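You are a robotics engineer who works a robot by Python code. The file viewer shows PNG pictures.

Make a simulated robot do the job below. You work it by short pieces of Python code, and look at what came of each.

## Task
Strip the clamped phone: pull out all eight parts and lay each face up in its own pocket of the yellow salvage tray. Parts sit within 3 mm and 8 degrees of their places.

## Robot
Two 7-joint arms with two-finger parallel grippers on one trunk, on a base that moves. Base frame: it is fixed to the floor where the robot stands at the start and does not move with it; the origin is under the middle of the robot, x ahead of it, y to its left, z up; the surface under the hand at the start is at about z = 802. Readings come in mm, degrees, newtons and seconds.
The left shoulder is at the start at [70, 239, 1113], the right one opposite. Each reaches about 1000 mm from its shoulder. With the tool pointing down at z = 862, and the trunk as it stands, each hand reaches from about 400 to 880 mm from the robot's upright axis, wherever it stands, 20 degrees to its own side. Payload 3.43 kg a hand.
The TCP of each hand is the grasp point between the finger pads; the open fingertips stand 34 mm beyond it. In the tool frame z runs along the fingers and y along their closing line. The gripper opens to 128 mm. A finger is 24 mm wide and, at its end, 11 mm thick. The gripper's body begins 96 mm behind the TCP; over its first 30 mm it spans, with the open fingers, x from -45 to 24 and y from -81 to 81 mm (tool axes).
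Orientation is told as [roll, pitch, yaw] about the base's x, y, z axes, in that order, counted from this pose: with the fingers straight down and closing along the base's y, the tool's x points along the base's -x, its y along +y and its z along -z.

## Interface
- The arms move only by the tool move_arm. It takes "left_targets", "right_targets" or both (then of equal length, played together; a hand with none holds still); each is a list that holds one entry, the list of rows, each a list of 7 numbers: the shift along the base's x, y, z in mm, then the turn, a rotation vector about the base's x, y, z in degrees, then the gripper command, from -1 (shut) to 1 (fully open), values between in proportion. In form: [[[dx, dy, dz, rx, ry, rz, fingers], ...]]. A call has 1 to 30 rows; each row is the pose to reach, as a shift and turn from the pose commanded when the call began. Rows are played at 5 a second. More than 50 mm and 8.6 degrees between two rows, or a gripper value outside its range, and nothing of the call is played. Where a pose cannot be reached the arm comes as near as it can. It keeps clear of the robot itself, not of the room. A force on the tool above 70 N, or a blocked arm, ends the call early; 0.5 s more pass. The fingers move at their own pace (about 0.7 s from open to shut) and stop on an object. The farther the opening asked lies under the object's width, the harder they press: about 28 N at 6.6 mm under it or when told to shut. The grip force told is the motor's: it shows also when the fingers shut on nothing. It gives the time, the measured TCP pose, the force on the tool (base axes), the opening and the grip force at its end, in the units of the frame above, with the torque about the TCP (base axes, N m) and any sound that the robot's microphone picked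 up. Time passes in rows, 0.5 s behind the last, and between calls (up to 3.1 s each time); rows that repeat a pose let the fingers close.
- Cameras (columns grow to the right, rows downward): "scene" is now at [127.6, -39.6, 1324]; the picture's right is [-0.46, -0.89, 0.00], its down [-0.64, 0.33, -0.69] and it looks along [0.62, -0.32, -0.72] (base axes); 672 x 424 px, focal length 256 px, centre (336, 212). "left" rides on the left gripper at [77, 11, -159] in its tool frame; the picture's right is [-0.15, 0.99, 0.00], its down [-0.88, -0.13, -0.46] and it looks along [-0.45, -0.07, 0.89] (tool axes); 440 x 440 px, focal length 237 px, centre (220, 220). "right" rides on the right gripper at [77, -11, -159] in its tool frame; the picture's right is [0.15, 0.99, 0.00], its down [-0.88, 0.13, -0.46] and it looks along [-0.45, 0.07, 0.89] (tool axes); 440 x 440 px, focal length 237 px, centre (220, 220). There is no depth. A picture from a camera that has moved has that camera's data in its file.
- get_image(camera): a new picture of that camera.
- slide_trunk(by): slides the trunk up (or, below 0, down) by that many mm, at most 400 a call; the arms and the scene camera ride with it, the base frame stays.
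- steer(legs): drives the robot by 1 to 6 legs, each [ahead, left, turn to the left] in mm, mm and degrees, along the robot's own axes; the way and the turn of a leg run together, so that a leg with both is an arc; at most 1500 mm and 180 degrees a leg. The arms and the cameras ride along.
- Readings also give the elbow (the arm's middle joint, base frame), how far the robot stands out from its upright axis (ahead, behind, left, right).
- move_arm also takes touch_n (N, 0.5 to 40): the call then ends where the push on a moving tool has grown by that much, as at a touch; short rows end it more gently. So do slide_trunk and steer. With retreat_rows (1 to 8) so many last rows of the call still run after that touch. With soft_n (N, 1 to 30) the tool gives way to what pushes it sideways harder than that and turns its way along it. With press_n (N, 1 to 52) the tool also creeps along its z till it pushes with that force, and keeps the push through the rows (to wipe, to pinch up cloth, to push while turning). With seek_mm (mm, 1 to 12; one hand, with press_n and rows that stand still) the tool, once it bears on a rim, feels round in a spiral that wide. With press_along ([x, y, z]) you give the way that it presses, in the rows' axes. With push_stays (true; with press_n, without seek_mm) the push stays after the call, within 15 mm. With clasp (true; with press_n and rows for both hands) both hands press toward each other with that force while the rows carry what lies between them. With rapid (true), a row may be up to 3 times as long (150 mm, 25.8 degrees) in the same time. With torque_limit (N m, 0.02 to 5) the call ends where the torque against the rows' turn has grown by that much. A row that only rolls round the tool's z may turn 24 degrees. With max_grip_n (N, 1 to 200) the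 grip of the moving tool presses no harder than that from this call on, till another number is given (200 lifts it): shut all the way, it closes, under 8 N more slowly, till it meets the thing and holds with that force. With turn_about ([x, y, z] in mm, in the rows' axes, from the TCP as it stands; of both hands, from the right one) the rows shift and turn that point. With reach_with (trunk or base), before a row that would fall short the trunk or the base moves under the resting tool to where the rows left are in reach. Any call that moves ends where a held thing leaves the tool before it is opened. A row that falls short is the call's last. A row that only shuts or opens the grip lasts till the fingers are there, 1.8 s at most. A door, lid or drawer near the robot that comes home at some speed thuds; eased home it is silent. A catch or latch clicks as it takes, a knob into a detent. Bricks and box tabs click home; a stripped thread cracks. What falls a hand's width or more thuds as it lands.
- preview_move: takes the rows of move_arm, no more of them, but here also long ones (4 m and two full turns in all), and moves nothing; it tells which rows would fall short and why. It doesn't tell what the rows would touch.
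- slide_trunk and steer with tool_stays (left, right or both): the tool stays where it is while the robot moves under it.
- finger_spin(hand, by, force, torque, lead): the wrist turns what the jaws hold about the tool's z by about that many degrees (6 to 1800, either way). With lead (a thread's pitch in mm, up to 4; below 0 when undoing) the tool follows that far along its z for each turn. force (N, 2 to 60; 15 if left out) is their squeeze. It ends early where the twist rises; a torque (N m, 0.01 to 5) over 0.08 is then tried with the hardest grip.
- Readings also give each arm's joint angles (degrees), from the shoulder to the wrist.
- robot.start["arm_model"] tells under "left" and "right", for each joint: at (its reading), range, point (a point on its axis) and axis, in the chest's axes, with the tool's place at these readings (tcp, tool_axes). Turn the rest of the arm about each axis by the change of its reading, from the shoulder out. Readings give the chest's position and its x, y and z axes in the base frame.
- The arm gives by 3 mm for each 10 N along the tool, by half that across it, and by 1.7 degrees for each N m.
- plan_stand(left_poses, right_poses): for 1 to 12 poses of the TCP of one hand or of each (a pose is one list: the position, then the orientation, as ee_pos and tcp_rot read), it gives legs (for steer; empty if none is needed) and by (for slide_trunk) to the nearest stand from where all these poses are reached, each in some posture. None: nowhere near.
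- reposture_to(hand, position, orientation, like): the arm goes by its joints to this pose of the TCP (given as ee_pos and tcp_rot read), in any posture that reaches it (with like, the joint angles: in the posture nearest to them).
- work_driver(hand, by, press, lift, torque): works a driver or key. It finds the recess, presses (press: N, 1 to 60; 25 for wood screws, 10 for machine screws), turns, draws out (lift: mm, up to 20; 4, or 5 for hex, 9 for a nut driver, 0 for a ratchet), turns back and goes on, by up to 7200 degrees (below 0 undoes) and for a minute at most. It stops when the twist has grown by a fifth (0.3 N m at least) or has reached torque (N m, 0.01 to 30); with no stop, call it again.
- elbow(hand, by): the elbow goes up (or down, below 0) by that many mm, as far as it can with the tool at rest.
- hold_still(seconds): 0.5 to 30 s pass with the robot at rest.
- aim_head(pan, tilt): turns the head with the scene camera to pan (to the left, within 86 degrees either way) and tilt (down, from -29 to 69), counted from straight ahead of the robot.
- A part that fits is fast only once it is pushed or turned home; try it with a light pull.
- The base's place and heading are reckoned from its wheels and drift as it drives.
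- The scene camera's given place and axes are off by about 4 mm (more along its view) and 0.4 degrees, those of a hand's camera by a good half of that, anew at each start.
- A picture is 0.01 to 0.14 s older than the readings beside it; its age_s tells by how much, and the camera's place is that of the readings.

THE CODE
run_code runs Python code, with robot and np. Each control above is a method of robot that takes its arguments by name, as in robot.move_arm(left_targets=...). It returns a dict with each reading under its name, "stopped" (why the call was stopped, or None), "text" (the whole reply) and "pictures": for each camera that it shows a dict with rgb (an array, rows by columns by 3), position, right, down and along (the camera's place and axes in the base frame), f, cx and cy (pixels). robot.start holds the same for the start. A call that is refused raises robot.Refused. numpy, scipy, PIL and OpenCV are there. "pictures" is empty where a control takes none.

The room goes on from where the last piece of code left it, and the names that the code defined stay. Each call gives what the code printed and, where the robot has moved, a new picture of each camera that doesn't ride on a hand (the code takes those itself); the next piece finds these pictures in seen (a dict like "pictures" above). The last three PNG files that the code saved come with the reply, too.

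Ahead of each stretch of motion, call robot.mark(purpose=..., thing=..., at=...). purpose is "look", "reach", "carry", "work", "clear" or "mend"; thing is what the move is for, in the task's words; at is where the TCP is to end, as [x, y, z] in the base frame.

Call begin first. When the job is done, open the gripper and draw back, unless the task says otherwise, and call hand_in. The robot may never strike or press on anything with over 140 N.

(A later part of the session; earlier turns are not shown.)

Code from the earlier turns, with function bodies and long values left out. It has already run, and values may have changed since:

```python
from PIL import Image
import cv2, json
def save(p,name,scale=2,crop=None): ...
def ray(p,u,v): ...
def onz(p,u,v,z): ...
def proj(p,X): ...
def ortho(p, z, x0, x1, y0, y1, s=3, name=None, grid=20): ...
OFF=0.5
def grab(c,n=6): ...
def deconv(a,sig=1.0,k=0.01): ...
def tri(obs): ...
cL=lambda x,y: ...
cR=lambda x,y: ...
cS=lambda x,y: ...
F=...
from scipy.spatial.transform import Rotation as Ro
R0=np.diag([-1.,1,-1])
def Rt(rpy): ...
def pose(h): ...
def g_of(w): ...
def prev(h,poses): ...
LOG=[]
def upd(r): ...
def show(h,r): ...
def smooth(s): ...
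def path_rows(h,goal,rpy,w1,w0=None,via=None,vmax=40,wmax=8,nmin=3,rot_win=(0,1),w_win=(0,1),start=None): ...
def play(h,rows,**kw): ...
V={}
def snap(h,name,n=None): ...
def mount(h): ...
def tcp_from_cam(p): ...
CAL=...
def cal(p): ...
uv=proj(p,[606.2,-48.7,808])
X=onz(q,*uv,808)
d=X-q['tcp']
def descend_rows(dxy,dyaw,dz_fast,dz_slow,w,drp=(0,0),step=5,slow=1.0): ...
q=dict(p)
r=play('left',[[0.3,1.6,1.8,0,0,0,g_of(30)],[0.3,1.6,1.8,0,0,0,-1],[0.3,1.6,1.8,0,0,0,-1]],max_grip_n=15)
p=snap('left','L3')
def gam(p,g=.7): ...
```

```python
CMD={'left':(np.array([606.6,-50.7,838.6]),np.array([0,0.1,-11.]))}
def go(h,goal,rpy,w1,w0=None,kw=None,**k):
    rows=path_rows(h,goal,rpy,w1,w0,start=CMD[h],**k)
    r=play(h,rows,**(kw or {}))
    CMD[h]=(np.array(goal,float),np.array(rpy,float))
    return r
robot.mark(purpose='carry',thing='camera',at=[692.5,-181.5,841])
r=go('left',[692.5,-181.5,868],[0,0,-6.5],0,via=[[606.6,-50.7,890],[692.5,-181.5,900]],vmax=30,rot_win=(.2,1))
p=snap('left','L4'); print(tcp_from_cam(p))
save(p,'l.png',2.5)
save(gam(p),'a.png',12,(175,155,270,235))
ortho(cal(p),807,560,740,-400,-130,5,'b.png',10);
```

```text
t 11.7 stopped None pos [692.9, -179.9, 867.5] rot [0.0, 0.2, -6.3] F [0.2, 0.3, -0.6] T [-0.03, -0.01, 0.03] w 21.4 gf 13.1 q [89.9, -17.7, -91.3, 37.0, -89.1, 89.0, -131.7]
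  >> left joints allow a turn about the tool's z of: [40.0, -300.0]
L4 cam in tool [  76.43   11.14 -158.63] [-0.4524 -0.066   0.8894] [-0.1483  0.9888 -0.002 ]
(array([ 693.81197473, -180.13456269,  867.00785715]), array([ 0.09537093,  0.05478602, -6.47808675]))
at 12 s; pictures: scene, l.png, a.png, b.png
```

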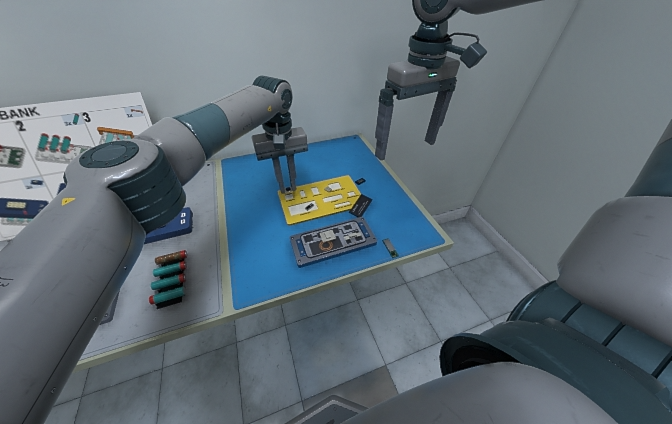

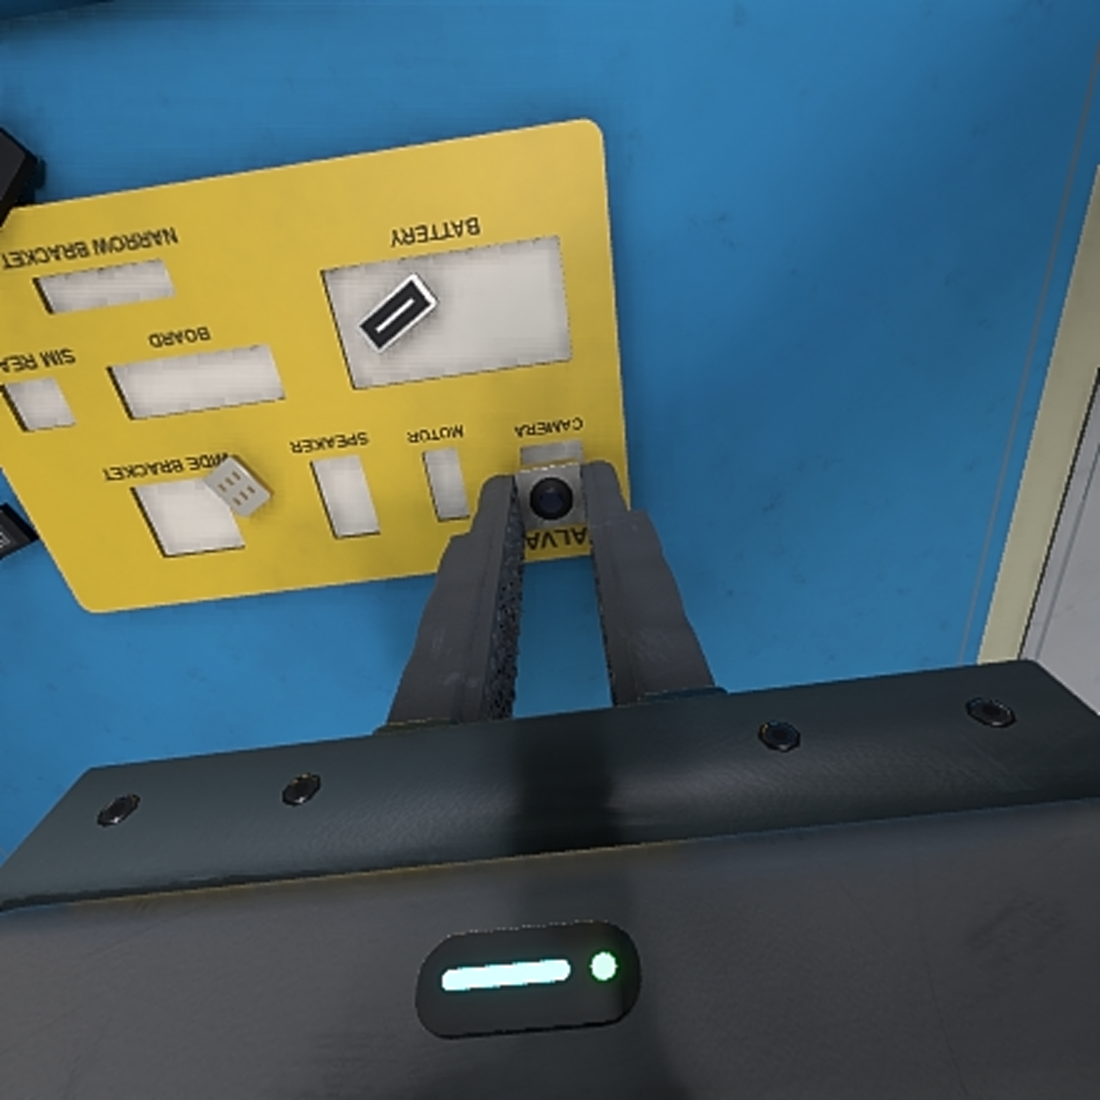

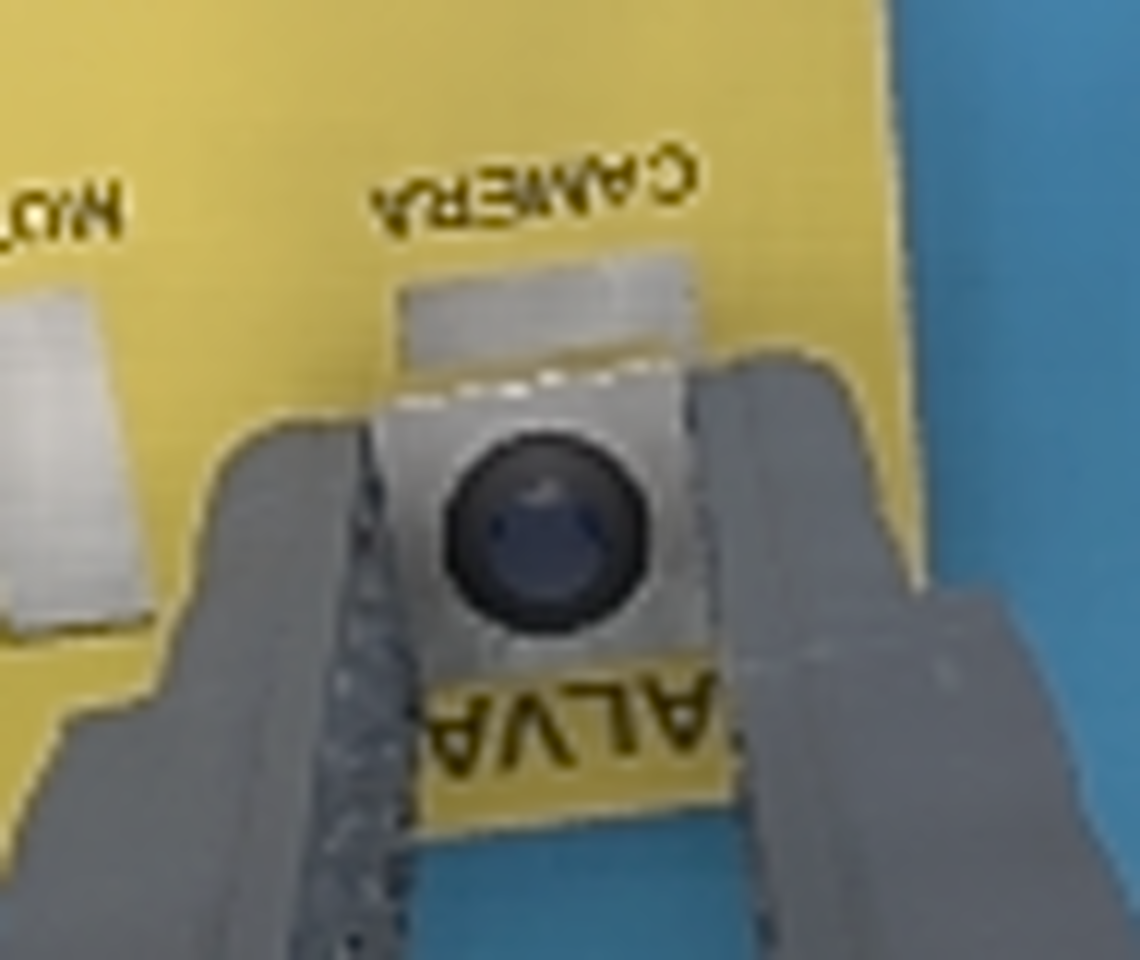

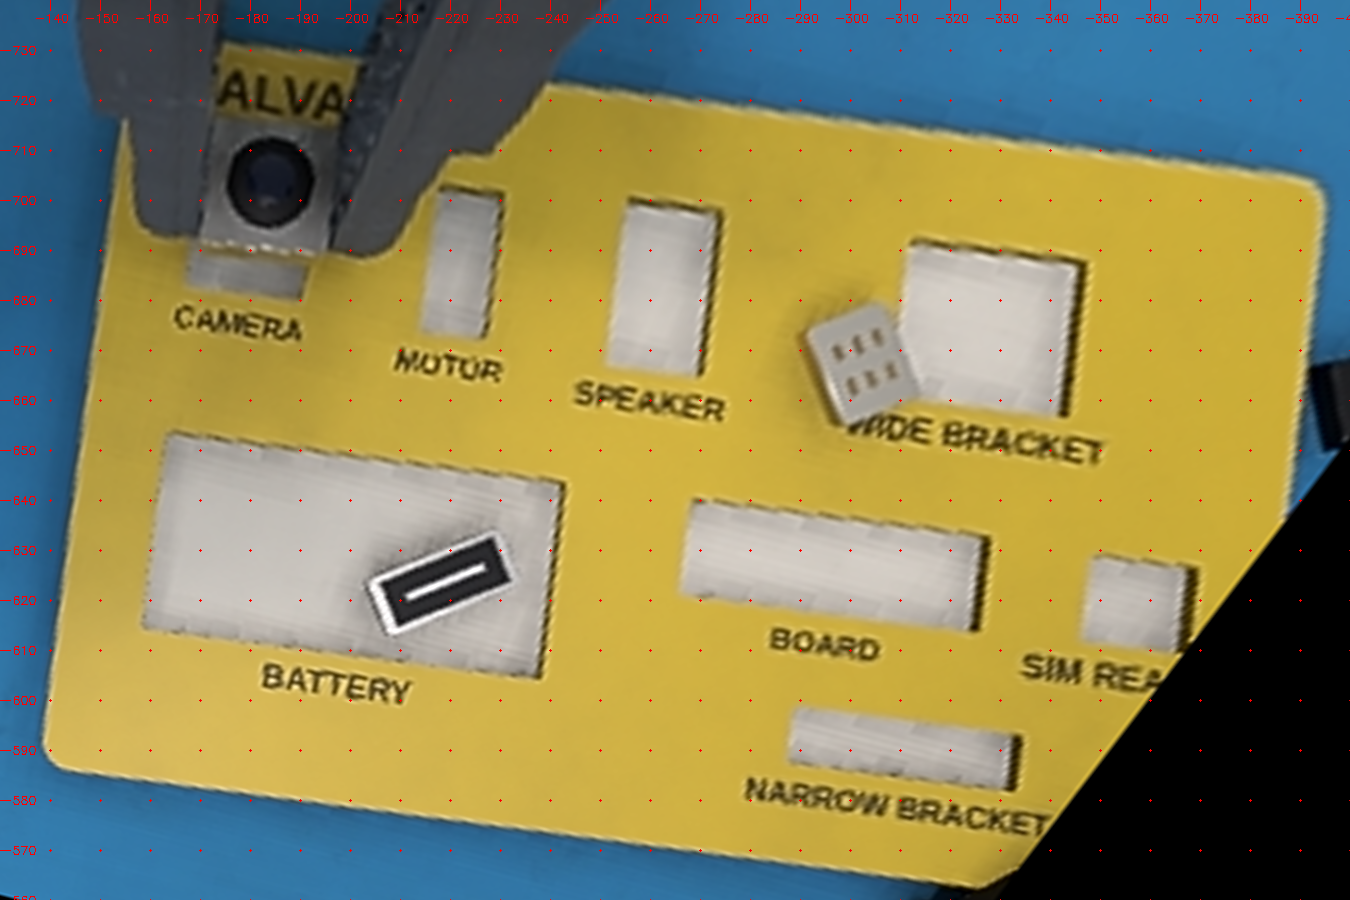

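```python
from scipy.optimize import least_squares
from scipy import ndimage as ndi
def patch(q,X,half,s=3,yaw=0,ch=None):
    hx,hy=half
    a=(hx-(np.arange(int(2*hx*s))+.5)/s); b=(hy-(np.arange(int(2*hy*s))+.5)/s)
    A,B=np.meshgrid(a,b,indexing='ij'); c,sn=np.cos(np.radians(yaw)),np.sin(np.radians(yaw))
    W=np.stack([X[0]+c*A-sn*B,X[1]+sn*A+c*B,np.full_like(A,X[2])],-1)
    uv=(proj(q,W)-OFF).astype(np.float32)
    ok=(uv.min()>=0) and uv[...,0].max()<=q['rgb'].shape[1]-1 and uv[...,1].max()<=q['rgb'].shape[0]-1
    return cv2.remap(q['rgbf'].astype(np.float32),uv[...,0],uv[...,1],cv2.INTER_CUBIC),ok
def mmpp(q,X): return ((np.array(X)-q['position'])@q['along'])/q['f']
def match(qr,q,X,half,sr=5,yaw=-7):
    s=3
    a,ok1=patch(qr,X,half,s,yaw); b,_=patch(q,X,(half[0]+sr,half[1]+sr),s,yaw); _,ok2=patch(q,X,half,s,yaw)
    if not(ok1 and ok2): return None
    a=ndi.gaussian_filter(a.mean(2),s*0.6*max(mmpp(q,X),.8)); b=ndi.gaussian_filter(b.mean(2),s*0.6*max(mmpp(qr,X),.8))
    m=cv2.matchTemplate(b,a,cv2.TM_CCOEFF_NORMED); i,j=np.unravel_index(m.argmax(),m.shape)
    if i in(0,m.shape[0]-1) or j in (0,m.shape[1]-1): return None
    di=.5*(m[i-1,j]-m[i+1,j])/(m[i-1,j]-2*m[i,j]+m[i+1,j]); dj=.5*(m[i,j-1]-m[i,j+1])/(m[i,j-1]-2*m[i,j]+m[i,j+1])
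    A=sr-(i+di)/s; B=sr-(j+dj)/s; c,sn=np.cos(np.radians(yaw)),np.sin(np.radians(yaw))
    return proj(q,[X[0]+c*A-sn*B,X[1]+sn*A+c*B,X[2]]),m[i,j]
FE={}; OBS={}
def addf(name,ref,X,half,grp):
    FE[name]=dict(ref=ref,X=np.array(X,float),half=half,grp=grp); OBS[name,ref]=proj(cal(V[ref]),X)
for n,X,hf in [('CAMERA',(675.5,-177.5),(4,15)),('MOTOR',(667,-219.5),(4,14)),('SPEAKER',(659.5,-260),(4,18)),('WBR',(651.5,-338),(4,15)),('BATTERY',(603,-197),(4,18)),('BOARD',(611,-295),(4,14)),('SIM',(606,-342),(4,11)),('NARROW',(581,-290),(4,14)),('NBR',(577.5,-314),(4,12)),('tc1',(589,-142),(7,7)),('tc2',(701,-392),(7,7))]:
    addf(n,'L4',X+(807,),hf,'tray' if n[:2]!='tc' else 'tc')
for n in ['scrNL','scrFL','bLN','bLF','g3','g4','g8','scrFR','bRF','g1','g2','g5','g6','g7']:
    _,u,v=F[n][0]; z={'s':815,'b':819,'g':817}[n[0]]
    addf(n,'L0',onz(cal(V['L0']),u,v,z),(5,5),n[0])
GZ={'tray':807.,'tc':807.,'s':815.,'b':819.,'g':817.}
def matchview(k,thr=.8,sr=5,skip=()):
    out=[]
    for n,f in FE.items():
        if f['ref']==k or n in skip: continue
        qr=cal(V[f['ref']]); X=onz(qr,*OBS[n,f['ref']],f['X'][2])
        m=match(qr,cal(V[k]),X,f['half'],sr)
        OBS.pop((n,k),None)
        if m and m[1]>thr: OBS[n,k]=m[0]; out.append((n,round(float(m[1]),2)))
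    print(k,out)
for k in ['L0','L1','L2','L3','L4','R0']: matchview(k,sr=7)
def meas(p):
    a,b=tcp_from_cam(p); db=(b-p['rpy']+180)%360-180
    return (a+p['ee'])/2,p['rpy']+db/2
TOOLOBS={'left':[],'right':[]}   # (pixel) lying in the fingers' mid plane
TOOLOBS['left']=[(220.2,188.2),(224.1,211.9),(219.1,188.0),(175+547/12,165+412/12)]
TOOLOBS['right']=[(90+(286+1036)/10,150+(124+234)/10),(90+(285+1006)/10,150+(250+342)/10)]
def BA(verbose=True):
    ks=sorted({k for _,k in OBS}); ns=[n for n in FE if sum(1 for a,_ in OBS if a==n)>=2]; gs=sorted(GZ)
    M0={k:meas(V[k]) for k in ks}
    obs=[(n,k) for n,k in OBS if n in ns]
    def unpack(x):
        i=0
        for h in('left','right'):
            CAL[h]=dict(c=mount(h)[1]+x[i:i+3],rv=x[i+3:i+6].copy()); i+=6
        for k in ks:
            V[k]['T']=M0[k][0]+x[i:i+3]; V[k]['RPY']=M0[k][1]+x[i+3:i+6]; i+=6
        for g in gs: GZ[g]=x[i]; i+=1
        for n in ns: FE[n]['X']=np.array([x[i],x[i+1],GZ[FE[n]['grp']]]); i+=2
    def res(x):
        unpack(x); Q={k:cal(V[k]) for k in ks}
        e=np.array([(proj(Q[k],FE[n]['X'])-OBS[n,k])/(0.2 if FE[n]['grp']=='tray' else .35) for n,k in obs])
        nr=np.linalg.norm(e,axis=1,keepdims=True); e=e/np.sqrt(np.sqrt(1+nr**2/4))
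        o=[e.ravel(),x[:12]/np.tile([1.5]*3+[.25]*3,2),x[12:12+6*len(ks)]/np.tile([.6]*3+[.08]*3,len(ks))]
        for h in('left','right'):
            C=Ro.from_rotvec(CAL[h]['rv'],degrees=True).as_matrix()@mount(h)[0]
            for (u,v,y) in FING[h]:
                d=C@np.array([(u-220)/237.4,(v-220)/237.4,1]); X=CAL[h]['c']+d*(32-CAL[h]['c'][2])/d[2]
                o.append([(X[1]-y)/(0.25+abs(y)*.01)])
        return np.concatenate(o)
    x0=np.concatenate([np.zeros(12+6*len(ks)),[GZ[g] for g in gs]]+[FE[n]['X'][:2] for n in ns])
    s=least_squares(res,x0); unpack(s.x)
    sd=np.sqrt(np.diag(np.linalg.pinv(s.jac.T@s.jac)))
    if verbose:
        print('cost',s.cost,len(s.fun)-len(x0))
        for i,h in enumerate(CAL): print(h,CAL[h]['c'].round(2),CAL[h]['rv'].round(2),sd[6*i:6*i+6].round(2))
        print({g:(round(GZ[g],2),round(sd[12+6*len(ks)+i],2)) for i,g in enumerate(gs)})
        for k in ks[-int(verbose):] if verbose is not True else ks:
            q=cal(V[k]); e=[np.linalg.norm(proj(q,FE[n]['X'])-OBS[n,kk]) for n,kk in obs if kk==k]
            print(k,V[k]['T'].round(2),(V[k]['T']-M0[k][0]).round(2),(V[k]['RPY']-M0[k][1]).round(2),np.round(e,1))
FING={'left':[(143.8,199.0,-64),(296.6,177.4,64),(152,221.4,-64),(296.2,202.4,64),(194.4,191.8,-20.8),(243.8,184.2,20.8),(175+547/12,165+412/12,0)],
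      'right':[(90+286/5,150+124/5,-64),(90+285/5,150+250/5,-64),(90+1036/5,150+234/5,64),(90+1006/5,150+342/5,64)]}
BA()
for k in ['L0','L1','L2','L3','L4','R0']: matchview(k,sr=3)
BA()
```

```text
L0 [('CAMERA', 0.93), ('MOTOR', 0.91), ('SPEAKER', 0.94), ('WBR', 0.94), ('BATTERY', 0.93), ('BOARD', 0.94), ('SIM', 0.96), ('NARROW', 0.96), ('NBR', 0.94), ('tc1', 0.94), ('tc2', 0.98)]
L1 [('MOTOR', 0.9), ('SPEAKER', 0.87), ('BATTERY', 0.92), ('BOARD', 0.95), ('tc1', 0.95), ('scrNL', 0.96), ('scrFL', 0.96), ('bLN', 0.97), ('bLF', 0.97)]
L2 [('BATTERY', 0.95), ('tc1', 0.96), ('scrNL', 0.89), ('scrFL', 0.89), ('bLN', 0.98), ('bLF', 0.97)]
L3 [('BATTERY', 0.93), ('tc1', 0.95), ('scrNL', 0.89), ('scrFL', 0.89), ('bLN', 0.98), ('bLF', 0.97)]
L4 []
R0 [('SPEAKER', 0.94), ('WBR', 0.9), ('BOARD', 0.95), ('SIM', 0.9), ('NARROW', 0.91), ('NBR', 0.95), ('tc1', 0.97), ('tc2', 0.97), ('bLN', 0.98), ('bLF', 0.98), ('g3', 0.87), ('g4', 0.82), ('g8', 0.8)]
cost 20.92413317075402 96
left [  77.08   10.03 -156.83] [-0.2   0.05  0.06] [1.25 0.46 0.85 0.12 0.13 0.14]
right [  76.73  -12.9  -159.48] [-0.05 -0.02  0.  ] [1.28 0.76 0.92 0.16 0.18 0.16]
{'b': (np.float64(820.45), np.float64(1.13)), 'g': (np.float64(817.77), np.float64(1.22)), 's': (np.float64(816.72), np.float64(1.76)), 'tc': (np.float64(808.83), np.float64(1.1)), 'tray': (np.float64(808.65), np.float64(1.06))}
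L0 [ 624.77   12.2  1085.18] [-0.09  0.09 -0.17] [ 0.02  0.02 -0.01] [0.1 0.1 0.1 0.  0.5 0.3 0.3 0.  0.1 0.  0.1 0.1 0.  0.1 0.  0.1 0.5 0.1]
L1 [602.18 -47.06 873.11] [-0.24  0.28  0.09] [ 0.   -0.   -0.01] [0.1 0.1 0.  0.1 0.  0.1 0.  0.1 0. ]
L2 [605.95 -52.41 835.83] [0.45 0.17 0.01] [ 0.   -0.    0.02] [0.1 0.1 0.1 0.  0.1 0.1]
L3 [606.26 -50.95 838.71] [-0.14 -0.37 -0.21] [ 0.   -0.01 -0.01] [0.  0.2 0.  0.1 0.1 0.1]
L4 [ 693.33 -180.3   867.3 ] [-0.03 -0.28  0.05] [ 0.   -0.01  0.  ] [0.  0.1 0.1 0.  0.  0.  0.1 0.1 0.  0.1 0.2]
R0 [ 498.66 -413.81 1046.28] [0.04 0.12 0.23] [0.02 0.   0.01] [0.1 0.1 0.1 0.3 0.2 0.1 0.8 0.6 0.1 0.  1.7 0.6 0.6]
L0 [('CAMERA', 0.93), ('MOTOR', 0.91), ('SPEAKER', 0.94), ('WBR', 0.94), ('BATTERY', 0.94), ('BOARD', 0.95), ('SIM', 0.96), ('NARROW', 0.96), ('NBR', 0.94), ('tc1', 0.94), ('tc2', 0.98)]
L1 [('MOTOR', 0.9), ('SPEAKER', 0.88), ('BATTERY', 0.93), ('BOARD', 0.95), ('tc1', 0.95), ('scrNL', 0.96), ('scrFL', 0.96), ('bLN', 0.98), ('bLF', 0.97)]
L2 [('BATTERY', 0.95), ('tc1', 0.96), ('scrNL', 0.9), ('scrFL', 0.91), ('bLN', 0.97), ('bLF', 0.97)]
L3 [('BATTERY', 0.95), ('tc1', 0.95), ('scrNL', 0.9), ('scrFL', 0.9), ('bLN', 0.97), ('bLF', 0.97)]
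L4 []
R0 [('SPEAKER', 0.94), ('WBR', 0.9), ('BOARD', 0.96), ('SIM', 0.9), ('NARROW', 0.91), ('NBR', 0.95), ('tc1', 0.97), ('tc2', 0.97), ('bLN', 0.98), ('bLF', 0.98), ('g4', 0.84), ('g8', 0.82)]
cost 14.831626163584323 94
left [  77.08   10.11 -157.04] [-0.19  0.04  0.07] [1.25 0.45 0.85 0.12 0.13 0.14]
right [  76.67  -12.86 -159.21] [-0.03 -0.06 -0.03] [1.28 0.76 0.92 0.16 0.18 0.16]
{'b': (np.float64(820.33), np.float64(1.13)), 'g': (np.float64(817.63), np.float64(1.28)), 's': (np.float64(816.62), np.float64(1.76)), 'tc': (np.float64(809.05), np.float64(1.1)), 'tray': (np.float64(808.86), np.float64(1.06))}
L0 [ 624.73   12.26 1085.27] [-0.13  0.15 -0.08] [ 0.03  0.03 -0.01] [0.1 0.1 0.1 0.1 0.3 0.4 0.  0.1 0.  0.1 0.1 0.  0.  0.  0.1 0.4 0.1]
L1 [602.18 -47.07 873.1 ] [-0.24  0.26  0.08] [ 0.    0.   -0.01] [0.1 0.  0.  0.1 0.  0.1 0.1 0.1 0. ]
L2 [605.98 -52.41 835.82] [0.48 0.16 0.  ] [ 0.   -0.    0.02] [0.1 0.1 0.1 0.  0.1 0.1]
L3 [606.28 -50.96 838.68] [-0.12 -0.38 -0.24] [ 0.   -0.01 -0.01] [0.  0.2 0.  0.1 0.1 0.1]
L4 [ 693.31 -180.37  867.35] [-0.05 -0.35  0.09] [-0.01 -0.02  0.  ] [0.  0.1 0.1 0.1 0.  0.  0.1 0.  0.  0.1 0.2]
R0 [ 498.67 -413.78 1046.19] [0.05 0.15 0.14] [ 0.02 -0.    0.01] [0.1 0.  0.1 0.4 0.1 0.1 0.7 0.5 0.3 0.  0.7 0.5]
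at 12 s; pictures: none, as the robot has not moved
```

```python
def view(q,X,half,s,yaw,name,rects=(),g=1.0,tick=5):
    im,_=patch(q,X,half,s,yaw); im=np.ascontiguousarray((255*(np.clip(im,0,255)/255)**g).astype(np.uint8))
    c,sn=np.cos(np.radians(yaw)),np.sin(np.radians(yaw))
    def px(W):
        W=np.array(W,float)
        if abs(W[2]-X[2])>1e-6: W=onz(q,*proj(q,W),X[2])
        d=W[:2]-np.array(X[:2]); A=c*d[0]+sn*d[1]; B=-sn*d[0]+c*d[1]
        return (int(round(((half[1]-B)*s-.5)*16)),int(round(((half[0]-A)*s-.5)*16)))
    for (cx,cy,z,yw,L,Wd,col) in rects:
        cs=corners(cx,cy,z,yw,L,Wd)
        for i in range(4): cv2.line(im,px(cs[i]),px(cs[(i+1)%4]),col,1,cv2.LINE_AA,4)
    if tick:
        for a in np.arange(-(half[0]//tick)*tick,half[0],tick):
            r=int((half[0]-a)*s); cv2.line(im,(0,r),(8,r),(255,0,0),1); cv2.putText(im,'%d'%a,(10,r+4),0,0.4,(255,0,0),1)
        for b in np.arange(-(half[1]//tick)*tick,half[1],tick):
            cc=int((half[1]-b)*s); cv2.line(im,(cc,0),(cc,8),(255,0,0),1); cv2.putText(im,'%d'%b,(cc-10,20),0,0.4,(255,0,0),1)
    if name: Image.fromarray(im).save(name)
    return im
def corners(cx,cy,z,yw,L,W):
    c,s=np.cos(np.radians(yw)),np.sin(np.radians(yw))
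    return np.array([[cx+c*a*L/2-s*b*W/2,cy+s*a*L/2+c*b*W/2,z] for a,b in[(1,1),(1,-1),(-1,-1),(-1,1)]])
def sample(q,W):
    uv=(proj(q,W)-OFF).astype(np.float32)
    return cv2.remap(q['rgbf'].astype(np.float32),uv[...,0],uv[...,1],cv2.INTER_CUBIC)
YEL=lambda c:(c[...,0]+c[...,1])/2-c[...,2]
def edges(q,cx,cy,z,yw,L,W,fn=YEL,sign=1,rng=2.5,spans=None):
    # returns offsets (outward) and slopes of the 4 edges: +a,-a,+b,-b
    ea=np.array([np.cos(np.radians(yw)),np.sin(np.radians(yw)),0]); eb=np.array([-ea[1],ea[0],0]); C=np.array([cx,cy,z])
    out=[]
    for i,(n,t,d,l) in enumerate([(ea,eb,L/2,W/2),(-ea,-eb,L/2,W/2),(eb,-ea,W/2,L/2),(-eb,ea,W/2,L/2)]):
        sp=(-l+1.5,l-1.5) if spans is None or spans[i] is None else spans[i]
        ts=np.linspace(sp[0],sp[1],60); ns=np.arange(-rng,rng+.01,.05)
        Wp=C+n*(d+ns[:,None,None])+t*ts[None,:,None]
        I=fn(sample(q,Wp)); sg=sign[i] if np.ndim(sign) else sign
        def loc(pr):
            g=ndi.gaussian_filter1d(pr,6,order=1,mode='nearest',axis=0)
            g=np.linalg.norm(g,axis=1) if g.ndim==2 else g*sg
            k=g.argmax(); lo=k; hi=k
            while lo>0 and g[lo-1]>.5*g[k]: lo-=1
            while hi<len(g)-1 and g[hi+1]>.5*g[k]: hi+=1
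            w=g[lo:hi+1]-.5*g[k]; return float((ns[lo:hi+1]*w).sum()/w.sum())
        o=loc(I.mean(1)); o1=loc(I[:,:30].mean(1)); o2=loc(I[:,30:].mean(1))
        out.append((o,-np.degrees((o2-o1)/((sp[1]-sp[0])/2)),sp[1]-sp[0]))
    return np.array(out)
def fitrect(q,cx,cy,z,yw,L,W,it=3,fityaw=True,**k):
    for _ in range(it):
        e=edges(q,cx,cy,z,yw,L,W,**k); c,s=np.cos(np.radians(yw)),np.sin(np.radians(yw))
        da=(e[0,0]-e[1,0])/2; db=(e[2,0]-e[3,0])/2
        cx+=c*da-s*db; cy+=s*da+c*db; L+=e[0,0]+e[1,0]; W+=e[2,0]+e[3,0]
        if fityaw: yw+=np.average(e[:,1],weights=e[:,2]**3)
    return np.array([cx,cy,z,yw,L,W])
q=cal(V['L4']); ZT=GZ['tray']
init={'battery':(629,-200.5,40,80),'board':(627,-296,20,60),'motor':(687,-222,30,13),'speaker':(682,-262,34,19),'wide':(674,-328,32,36),'narrow':(590.5,-310,12,46),'sim':(619,-357,18,21)}
PK={}
for n,(x,y,L,W) in init.items():
    PK[n]=fitrect(q,x,y,ZT,-7.2,L,W); print(n,PK[n].round(2),fitrect(cal(V['L0']),x,y,ZT,-7.2,L,W,rng=3.5).round(2))
print('cam L4',edges(q,692.5,-180,ZT,-7.2,24,24,spans=[None,None,(6,10),(-10,-6)]).round(2))
print('cam L0',edges(cal(V['L0']),692.5,-180,ZT,-7.2,24,24,rng=3.5,spans=[(-10,-2),None,(0,10),None]).round(2))
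red=(255,0,0); grn=(0,255,0)
view(q,[645,-268,ZT],(80,135),5,-7.2,'b.png',[tuple(v)+(red,) for v in PK.values()],tick=20);
q3=cal(V['L3']); q2=cal(V['L2']); q1=cal(V['L1'])
RB=lambda c:c[...,0]
for z in (806,808,810):
  print(z,fitrect(q1,605,-50,z,-11,22,22,fn=RB,sign=-1).round(2),fitrect(q2,605,-50,z,-11,22,22,fn=RB,sign=-1).round(2))
zt=q['tcp'][2]-(q3['tcp'][2]-808)
view(q,[q['tcp'][0],q['tcp'][1],zt],(25,25),18,-6.4,'a.png',[(q['tcp'][0]-1,q['tcp'][1],zt,-6.4,22,22,grn),(692.5,-180,ZT,-7.2,24,24,red)],g=.7);
```

```text
battery [ 629.44 -199.    808.86   -7.33   39.13   78.99] [ 629.51 -198.89  808.86   -7.36   39.38   79.4 ]
board [ 627.33 -293.21  808.86   -7.36   19.28   59.1 ] [ 627.32 -293.16  808.86   -7.15   19.39   59.31]
motor [ 686.76 -220.45  808.86   -7.61   28.92   13.27] [ 687.11 -220.51  808.86   -7.34   28.74   13.59]
speaker [ 681.73 -259.94  808.86   -7.29   33.02   19.22] [ 681.85 -259.96  808.86   -7.45   33.1    19.53]
wide [ 673.57 -323.4   808.86   -6.25   31.14   34.77] [ 673.62 -323.46  808.86   -6.49   30.93   34.92]
narrow [ 591.49 -306.81  808.86   -7.4    11.41   45.1 ] [ 591.49 -306.6   808.86   -7.04   11.48   45.29]
sim [ 619.7  -352.45  808.86   -7.95   17.26   20.59] [ 619.78 -352.54  808.86   -7.35   17.14   21.27]
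cam L4 [[ 1.68e+00  1.08e+00  2.10e+01]
 [-6.00e-02 -1.00e-02  2.10e+01]
 [ 6.70e-01 -5.90e-01  4.00e+00]
 [-1.22e+00 -1.61e+00  4.00e+00]]
cam L0 [[-0.86  2.71  8.  ]
 [-0.4  -0.41 21.  ]
 [ 0.82 -1.09 10.  ]
 [-1.12 -0.23 21.  ]]
806 [605.1  -49.25 806.    -9.63  22.34  22.12] [605.23 -49.28 806.    -9.71  22.4   22.21]
808 [604.4  -49.04 808.    -9.63  22.14  21.92] [604.45 -49.05 808.    -9.71  22.16  21.97]
810 [603.7  -48.83 810.    -9.63  21.94  21.72] [603.67 -48.82 810.    -9.71  21.92  21.73]
at 12 s; pictures: b.png, a.png
```

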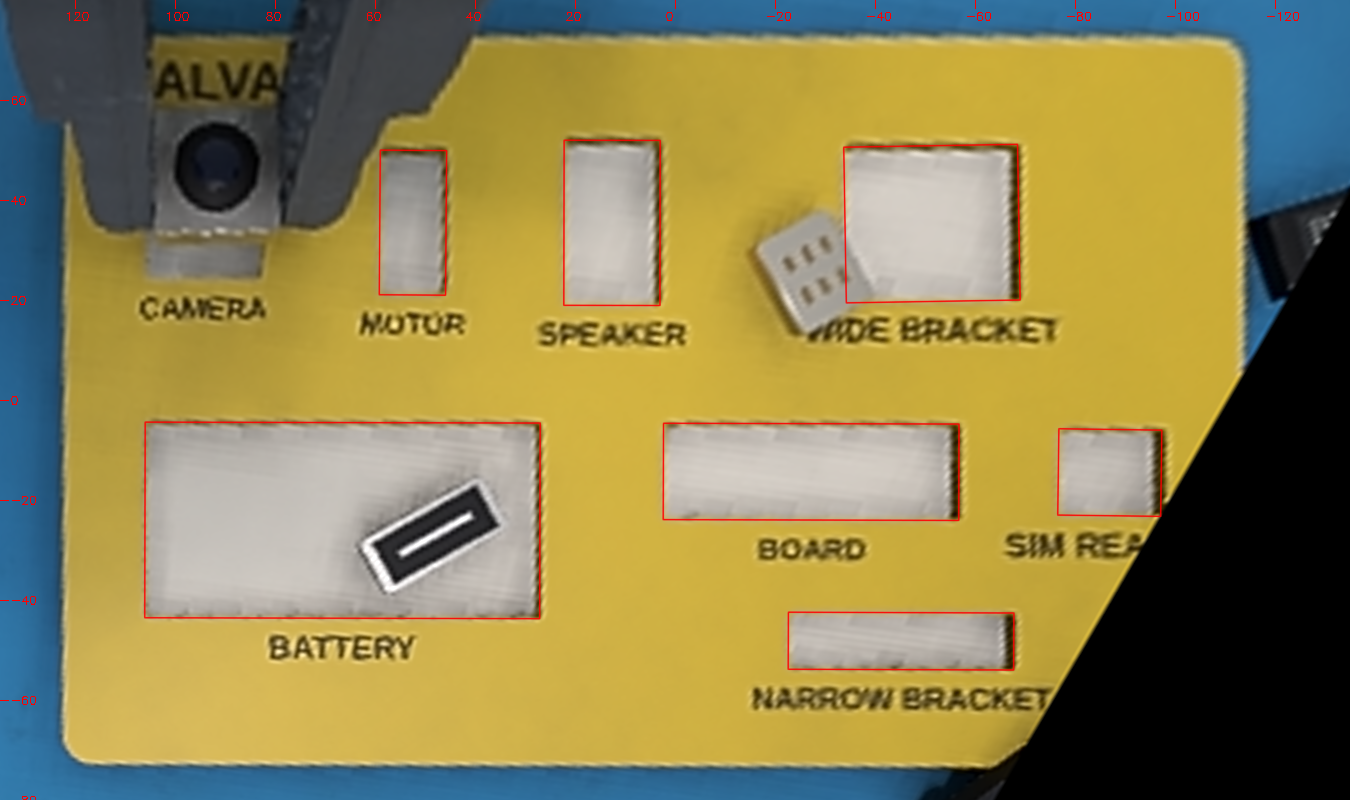

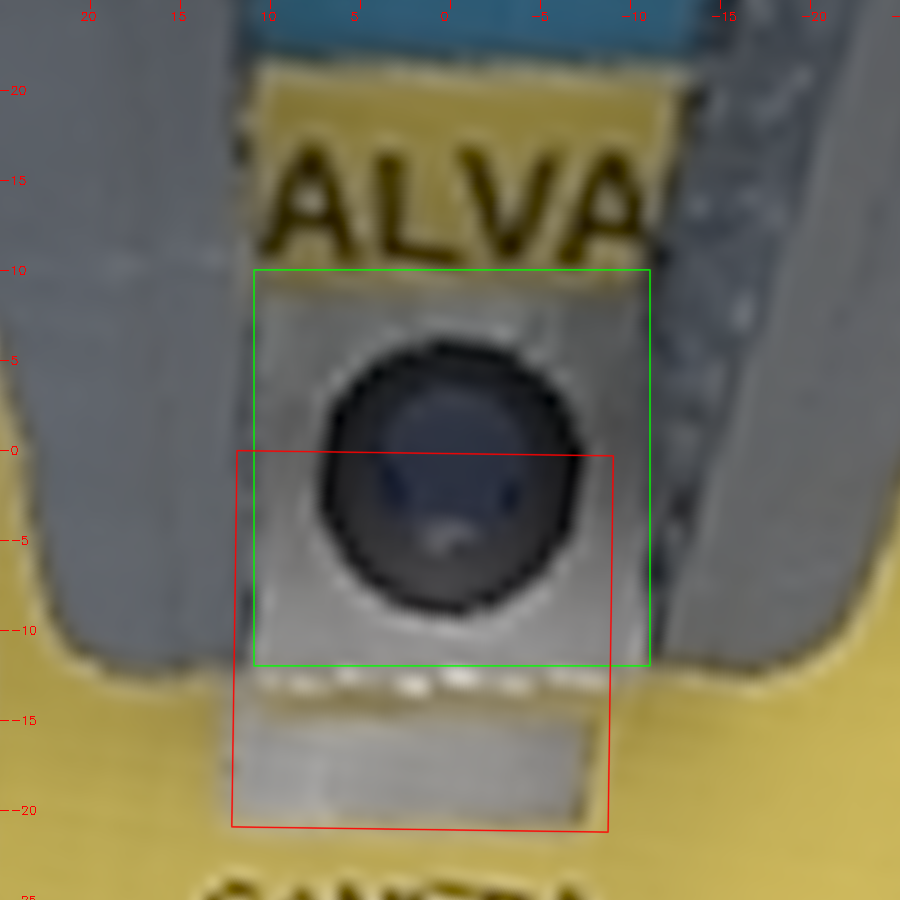

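```python
TY=-7.33
PK['camera']=np.array([692.28,-179.02,ZT,TY,23.2,23.2])
r=go('left',[694.2,-179.5,848],[0,0,TY],0,vmax=8)
p=snap('left','L5'); matchview('L5',sr=4); BA(2)
q=cal(p); zt=q['tcp'][2]-(cal(V['L3'])['tcp'][2]-808)
print(q['tcp'],q['tcp_rpy'])
print('cam L5',edges(q,*PK['camera'],spans=[None,None,(9,11),(-11,-9)]).round(2))
print(fitrect(q,*PK['battery']).round(2),PK['battery'].round(2))
view(q,[q['tcp'][0],q['tcp'][1],zt],(25,25),18,TY,'a.png',[tuple(PK['camera'])+(red,),(692.28,-179.02,zt,TY,22,22,grn)],g=.7);
```

```text
t 13.0 stopped None pos [692.8, -177.6, 847.2] rot [0.3, 0.0, -6.9] F [-0.8, 0.1, 0.5] T [0.0, -0.02, 0.0] w 21.4 gf 13.1 q [88.3, -17.2, -92.1, 38.0, -89.8, 87.7, -131.6]
  >> left joints allow a turn about the tool's z of: [40.0, -300.0]
L5 cam in tool [  77.26   10.02 -159.35] [-0.4487 -0.0671  0.8912] [-0.1449  0.9895  0.0016]
L5 [('CAMERA', 0.86), ('MOTOR', 0.91), ('SPEAKER', 0.95), ('WBR', 0.96), ('BATTERY', 0.94), ('BOARD', 0.97), ('NARROW', 0.98), ('tc1', 0.99), ('tc2', 0.99)]
cost 16.31718282162984 112
left [  77.23   10.02 -157.04] [-0.2   0.04  0.02] [1.24 0.43 0.85 0.11 0.13 0.13]
right [  76.58  -12.82 -159.22] [-0.01 -0.07 -0.05] [1.27 0.75 0.92 0.16 0.18 0.16]
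{'b': (np.float64(820.14), np.float64(1.1)), 'g': (np.float64(817.43), np.float64(1.25)), 's': (np.float64(816.52), np.float64(1.75)), 'tc': (np.float64(808.75), np.float64(1.04)), 'tray': (np.float64(808.63), np.float64(1.02))}
L5 [ 691.89 -178.3   847.41] [-0.55 -0.    0.25] [-0.03  0.01 -0.01] [0.1 0.1 0.  0.  0.  0.  0.  0.1 0.1]
R0 [ 498.69 -413.83 1046.19] [0.07 0.1  0.14] [ 0.02 -0.    0.01] [0.1 0.  0.1 0.3 0.1 0.1 0.7 0.6 0.3 0.  0.7 0.5]
[ 691.88788271 -178.29814051  847.41127623] [ 0.22844991  0.05897386 -6.89661505]
cam L5 [[ 0.59  0.81 20.2 ]
 [-0.08  0.03 20.2 ]
 [-0.34 -0.61  2.  ]
 [-0.09 -1.22  2.  ]]
[ 629.58 -198.98  808.86   -7.27   39.09   78.94] [ 629.44 -199.    808.86   -7.33   39.13   78.99]
at 13 s; pictures: scene, a.png
```

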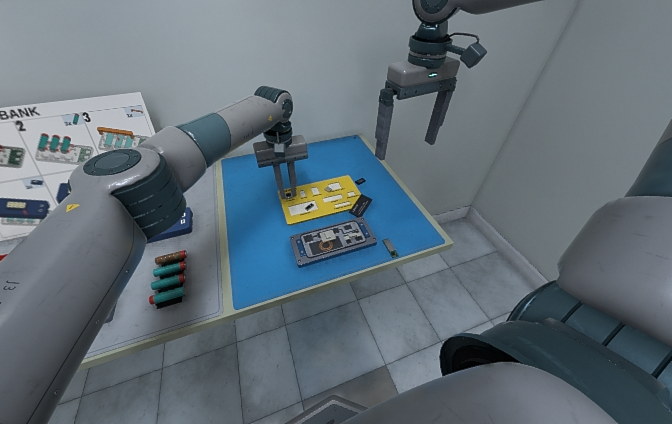

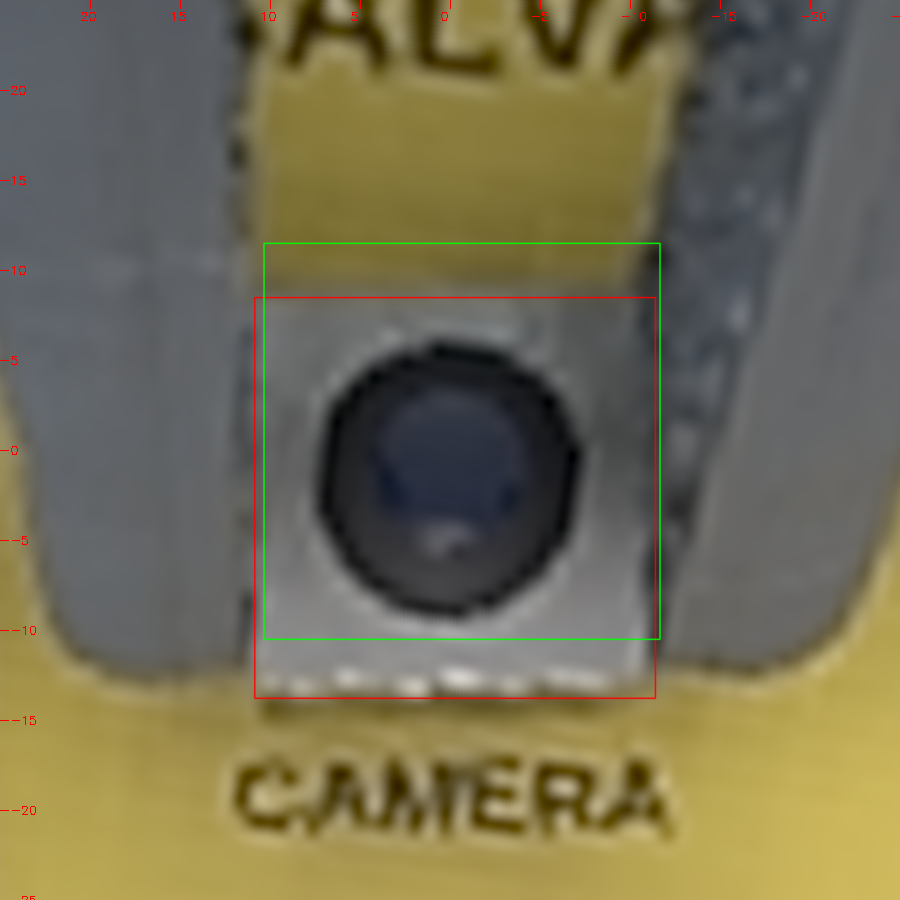

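```python
p=snap('left','L5b'); print(tcp_from_cam(p),tcp_from_cam(V['L5']))
matchview('L5b',sr=4)
for n in FE:
    if (n,'L5') in OBS and (n,'L5b') in OBS: print(n,(OBS[n,'L5b']-OBS[n,'L5']).round(2))
for k in [k for k in OBS if k[1]=='L5b']: del OBS[k]
for l in LOG: print(l['t'],l['chest position'],l['chest axes'][2],l['chest axes'][0],l['trunk travel left (down, up)'],l['robot x, y, heading'],l['right_ee_pos'],l['right_joint angles'])
```

```text
L5b cam in tool [  77.26   10.02 -159.35] [-0.4487 -0.0671  0.8912] [-0.1449  0.9895  0.0016]
(array([ 692.08066132, -178.99036072,  847.11831396]), array([ 0.22382794,  0.10344315, -6.88020451])) (array([ 692.08066132, -178.99036072,  847.11831396]), array([ 0.22382794,  0.10344315, -6.88020451]))
L5b [('CAMERA', 0.86), ('MOTOR', 0.91), ('SPEAKER', 0.94), ('WBR', 0.96), ('BATTERY', 0.96), ('BOARD', 0.98), ('NARROW', 0.99), ('tc1', 1.0), ('tc2', 0.99)]
CAMERA [ 0. -0.]
MOTOR [ 0.   -0.01]
SPEAKER [-0.01  0.01]
WBR [0. 0.]
BATTERY [-0.    0.01]
BOARD [0. 0.]
NARROW [0. 0.]
tc1 [ 0.15 -0.01]
tc2 [0.08 0.06]
3.6 [4.1, -1.6, 1113.3] [0.0039, -0.0016, 1.0] [1.0, 0.0, -0.0039] [-594.0, 346.0] [1.0, -2.4, -0.0] [499.6, -413.6, 1045.8] [-22.3, 128.5, 23.5, 111.7, 122.2, -74.4, 32.6]
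7.4 [4.1, -1.6, 1113.3] [0.0039, -0.0016, 1.0] [1.0, 0.0001, -0.0039] [-593.0, 347.0] [1.0, -2.4, -0.0] [499.7, -413.5, 1045.7] [-22.3, 128.5, 23.6, 111.7, 122.2, -74.4, 32.6]
8.7 [4.2, -1.7, 1113.3] [0.0039, -0.0017, 1.0] [1.0, 0.0, -0.0039] [-593.0, 347.0] [1.0, -2.4, -0.0] [499.7, -413.6, 1045.9] [-22.3, 128.5, 23.5, 111.7, 122.2, -74.4, 32.6]
11.7 [4.5, -2.0, 1111.6] [0.004, -0.0024, 1.0] [1.0, 0.0, -0.004] [-593.0, 347.0] [1.0, -2.4, -0.0] [499.7, -413.7, 1045.8] [-22.3, 128.6, 23.6, 111.7, 122.2, -74.4, 32.8]
13.0 [4.5, -2.0, 1111.6] [0.0041, -0.0024, 1.0] [1.0, 0.0, -0.0041] [-593.0, 347.0] [1.0, -2.4, -0.0] [499.7, -413.7, 1045.8] [-22.3, 128.6, 23.6, 111.7, 122.2, -74.4, 32.8]
at 13 s; pictures: none, as the robot has not moved
```

```python
d=np.array([2.3,-0.9])
rows=[[d[0]*.6,d[1]*.6,-0.3,0,0,-.2,-1],[d[0],d[1],-0.8,0,0,-.3,-1]]+[[d[0],d[1],-0.8-0.8*i,0,0,-.3,-1] for i in range(1,11)]
r=play('left',rows,touch_n=2.5)
p=snap('left','L6'); matchview('L6',sr=4); BA(2)
q=cal(p); zt=q['tcp'][2]-(cal(V['L3'])['tcp'][2]-808)
print(q['tcp'],q['tcp_rpy'])
view(q,[q['tcp'][0],q['tcp'][1],zt],(25,25),18,TY,'a.png',[tuple(PK['camera'])+(red,),(692.28,-179.02,zt,TY,22,22,grn)],g=.7);
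```

```text
t 15.1 stopped stopped in row 8 (left hand): the force on the tool changed by as much as was asked; the commanded pose now lies on the row's line, as far along as the tool got pos [694.9, -178.8, 844.6] rot [0.0, -0.1, -7.3] F [0.2, -1.2, -1.3] T [-0.05, 0.02, 0.02] w 21.4 gf 12.5 q [88.1, -17.5, -92.3, 37.1, -90.0, 87.1, -132.8]
  >> left joints allow a turn about the tool's z of: [30.0, -300.0]
  >> stopped in row 8 (left hand): the force on the tool changed by as much as was asked; the commanded pose now lies on the row's line, as far along as the tool got
L6 cam in tool [  76.9    11.39 -158.93] [-0.4515 -0.0666  0.8898] [-1.478e-01  9.890e-01 -9.000e-04]
L6 [('CAMERA', 0.9), ('MOTOR', 0.91), ('SPEAKER', 0.95), ('WBR', 0.97), ('BATTERY', 0.97), ('BOARD', 0.98), ('NARROW', 0.99), ('tc1', 1.0), ('tc2', 0.99)]
cost 17.073102201293445 130
left [  77.18   10.11 -157.01] [-0.18  0.02  0.05] [1.24 0.42 0.84 0.11 0.12 0.12]
right [  76.59  -12.84 -159.23] [-0.01 -0.07 -0.04] [1.27 0.75 0.92 0.16 0.18 0.15]
{'b': (np.float64(820.2), np.float64(1.08)), 'g': (np.float64(817.5), np.float64(1.24)), 's': (np.float64(816.57), np.float64(1.75)), 'tc': (np.float64(808.87), np.float64(1.02)), 'tray': (np.float64(808.75), np.float64(1.0))}
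L6 [ 695.27 -178.72  844.2 ] [ 0.22  0.1  -0.27] [-0.   -0.03 -0.04] [0.  0.1 0.  0.  0.  0.  0.1 0.1 0.1]
R0 [ 498.68 -413.82 1046.2 ] [0.06 0.11 0.15] [ 0.02 -0.    0.01] [0.1 0.  0.1 0.4 0.1 0.1 0.7 0.6 0.3 0.  0.7 0.5]
[ 695.27258635 -178.71700173  844.19908058] [ 0.02059596 -0.17009113 -7.41182751]
at 15 s; pictures: scene, a.png
```

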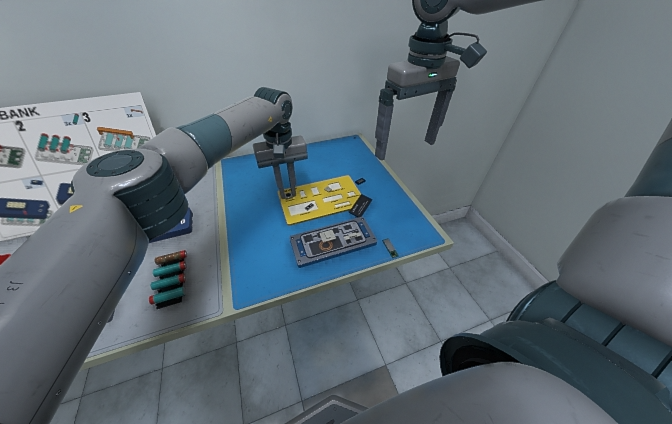

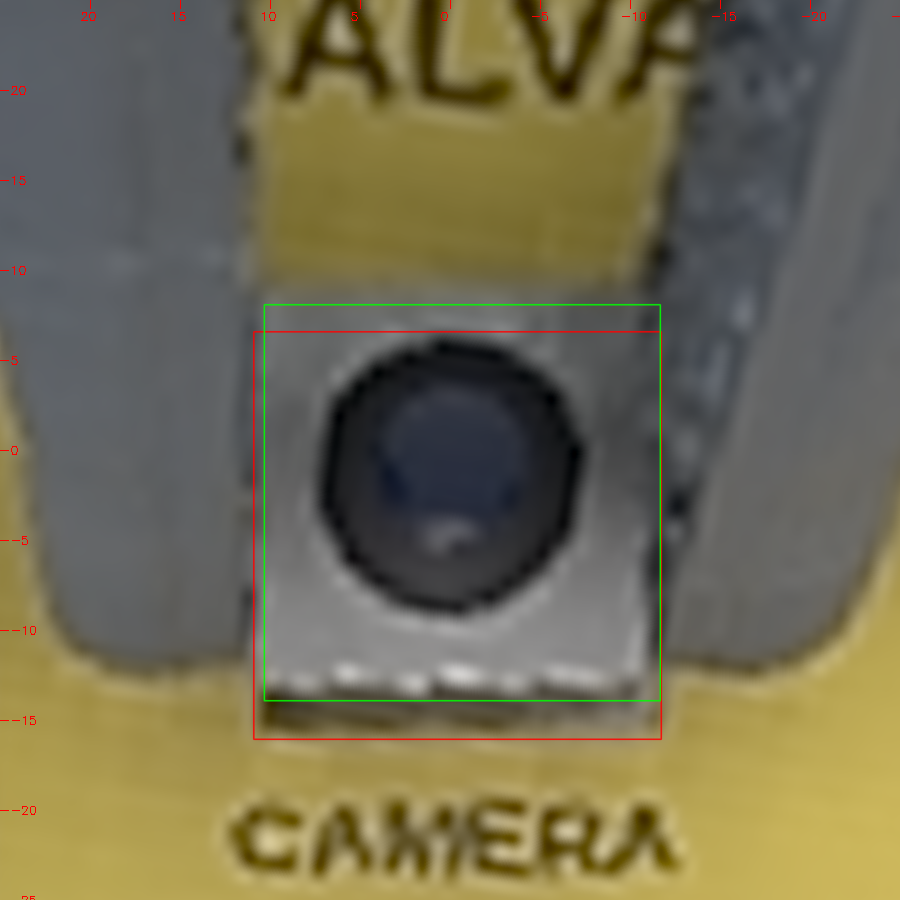

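```python
d=np.array([-1.0,-0.5])
rows=[[d[0],d[1],0.1,0,0,0,-1]]+[[d[0],d[1],-0.6*i,0,0,0,-1] for i in range(1,9)]
r=play('left',rows,touch_n=3.5)
p=snap('left','L7'); matchview('L7',sr=4); BA(2)
q=cal(p); zt=q['tcp'][2]-(cal(V['L3'])['tcp'][2]-808)
print(q['tcp'],q['tcp_rpy'])
view(q,[q['tcp'][0],q['tcp'][1],zt],(25,25),18,TY,'a.png',[tuple(PK['camera'])+(red,),(692.28,-179.02,zt,TY,22,22,grn)],g=.7);
```

```text
t 16.9 stopped stopped in row 7 (left hand): the force on the tool changed by as much as was asked; the commanded pose now lies on the row's line, as far along as the tool got pos [695.2, -180.1, 843.4] rot [0.1, -0.1, -7.3] F [0.9, 0.4, 1.9] T [0.01, 0.04, -0.01] w 21.4 gf 12.5 q [88.0, -17.8, -92.3, 36.6, -90.1, 87.1, -132.9]
  >> left joints allow a turn about the tool's z of: [30.0, -300.0]
  >> stopped in row 7 (left hand): the force on the tool changed by as much as was asked; the commanded pose now lies on the row's line, as far along as the tool got
L7 cam in tool [  75.82   11.9  -158.21] [-0.4524 -0.0679  0.8892] [-0.1486  0.9889 -0.    ]
L7 [('CAMERA', 0.89), ('MOTOR', 0.91), ('SPEAKER', 0.94), ('WBR', 0.97), ('BATTERY', 0.97), ('BOARD', 0.99), ('NARROW', 0.99), ('tc1', 1.0), ('tc2', 0.99)]
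cost 18.569872733901317 148
left [  77.28   10.07 -156.98] [-0.18  0.01  0.01] [1.24 0.41 0.84 0.11 0.12 0.12]
right [  76.54  -12.81 -159.27] [ 0.01 -0.09 -0.06] [1.27 0.75 0.91 0.16 0.18 0.15]
{'b': (np.float64(820.09), np.float64(1.07)), 'g': (np.float64(817.38), np.float64(1.23)), 's': (np.float64(816.47), np.float64(1.74)), 'tc': (np.float64(808.73), np.float64(1.0)), 'tray': (np.float64(808.65), np.float64(0.99))}
L7 [ 695.15 -179.91  842.96] [-0.84  0.15 -0.01] [-0.01 -0.   -0.  ] [0.  0.  0.  0.  0.  0.  0.  0.1 0.1]
R0 [ 498.69 -413.87 1046.21] [0.07 0.05 0.16] [ 0.02 -0.01  0.01] [0.1 0.  0.1 0.4 0.1 0.1 0.7 0.6 0.3 0.1 0.7 0.5]
[ 695.15495631 -179.91149211  842.95513862] [ 0.08056707 -0.17884958 -7.39788443]
at 17 s; pictures: scene, a.png
```

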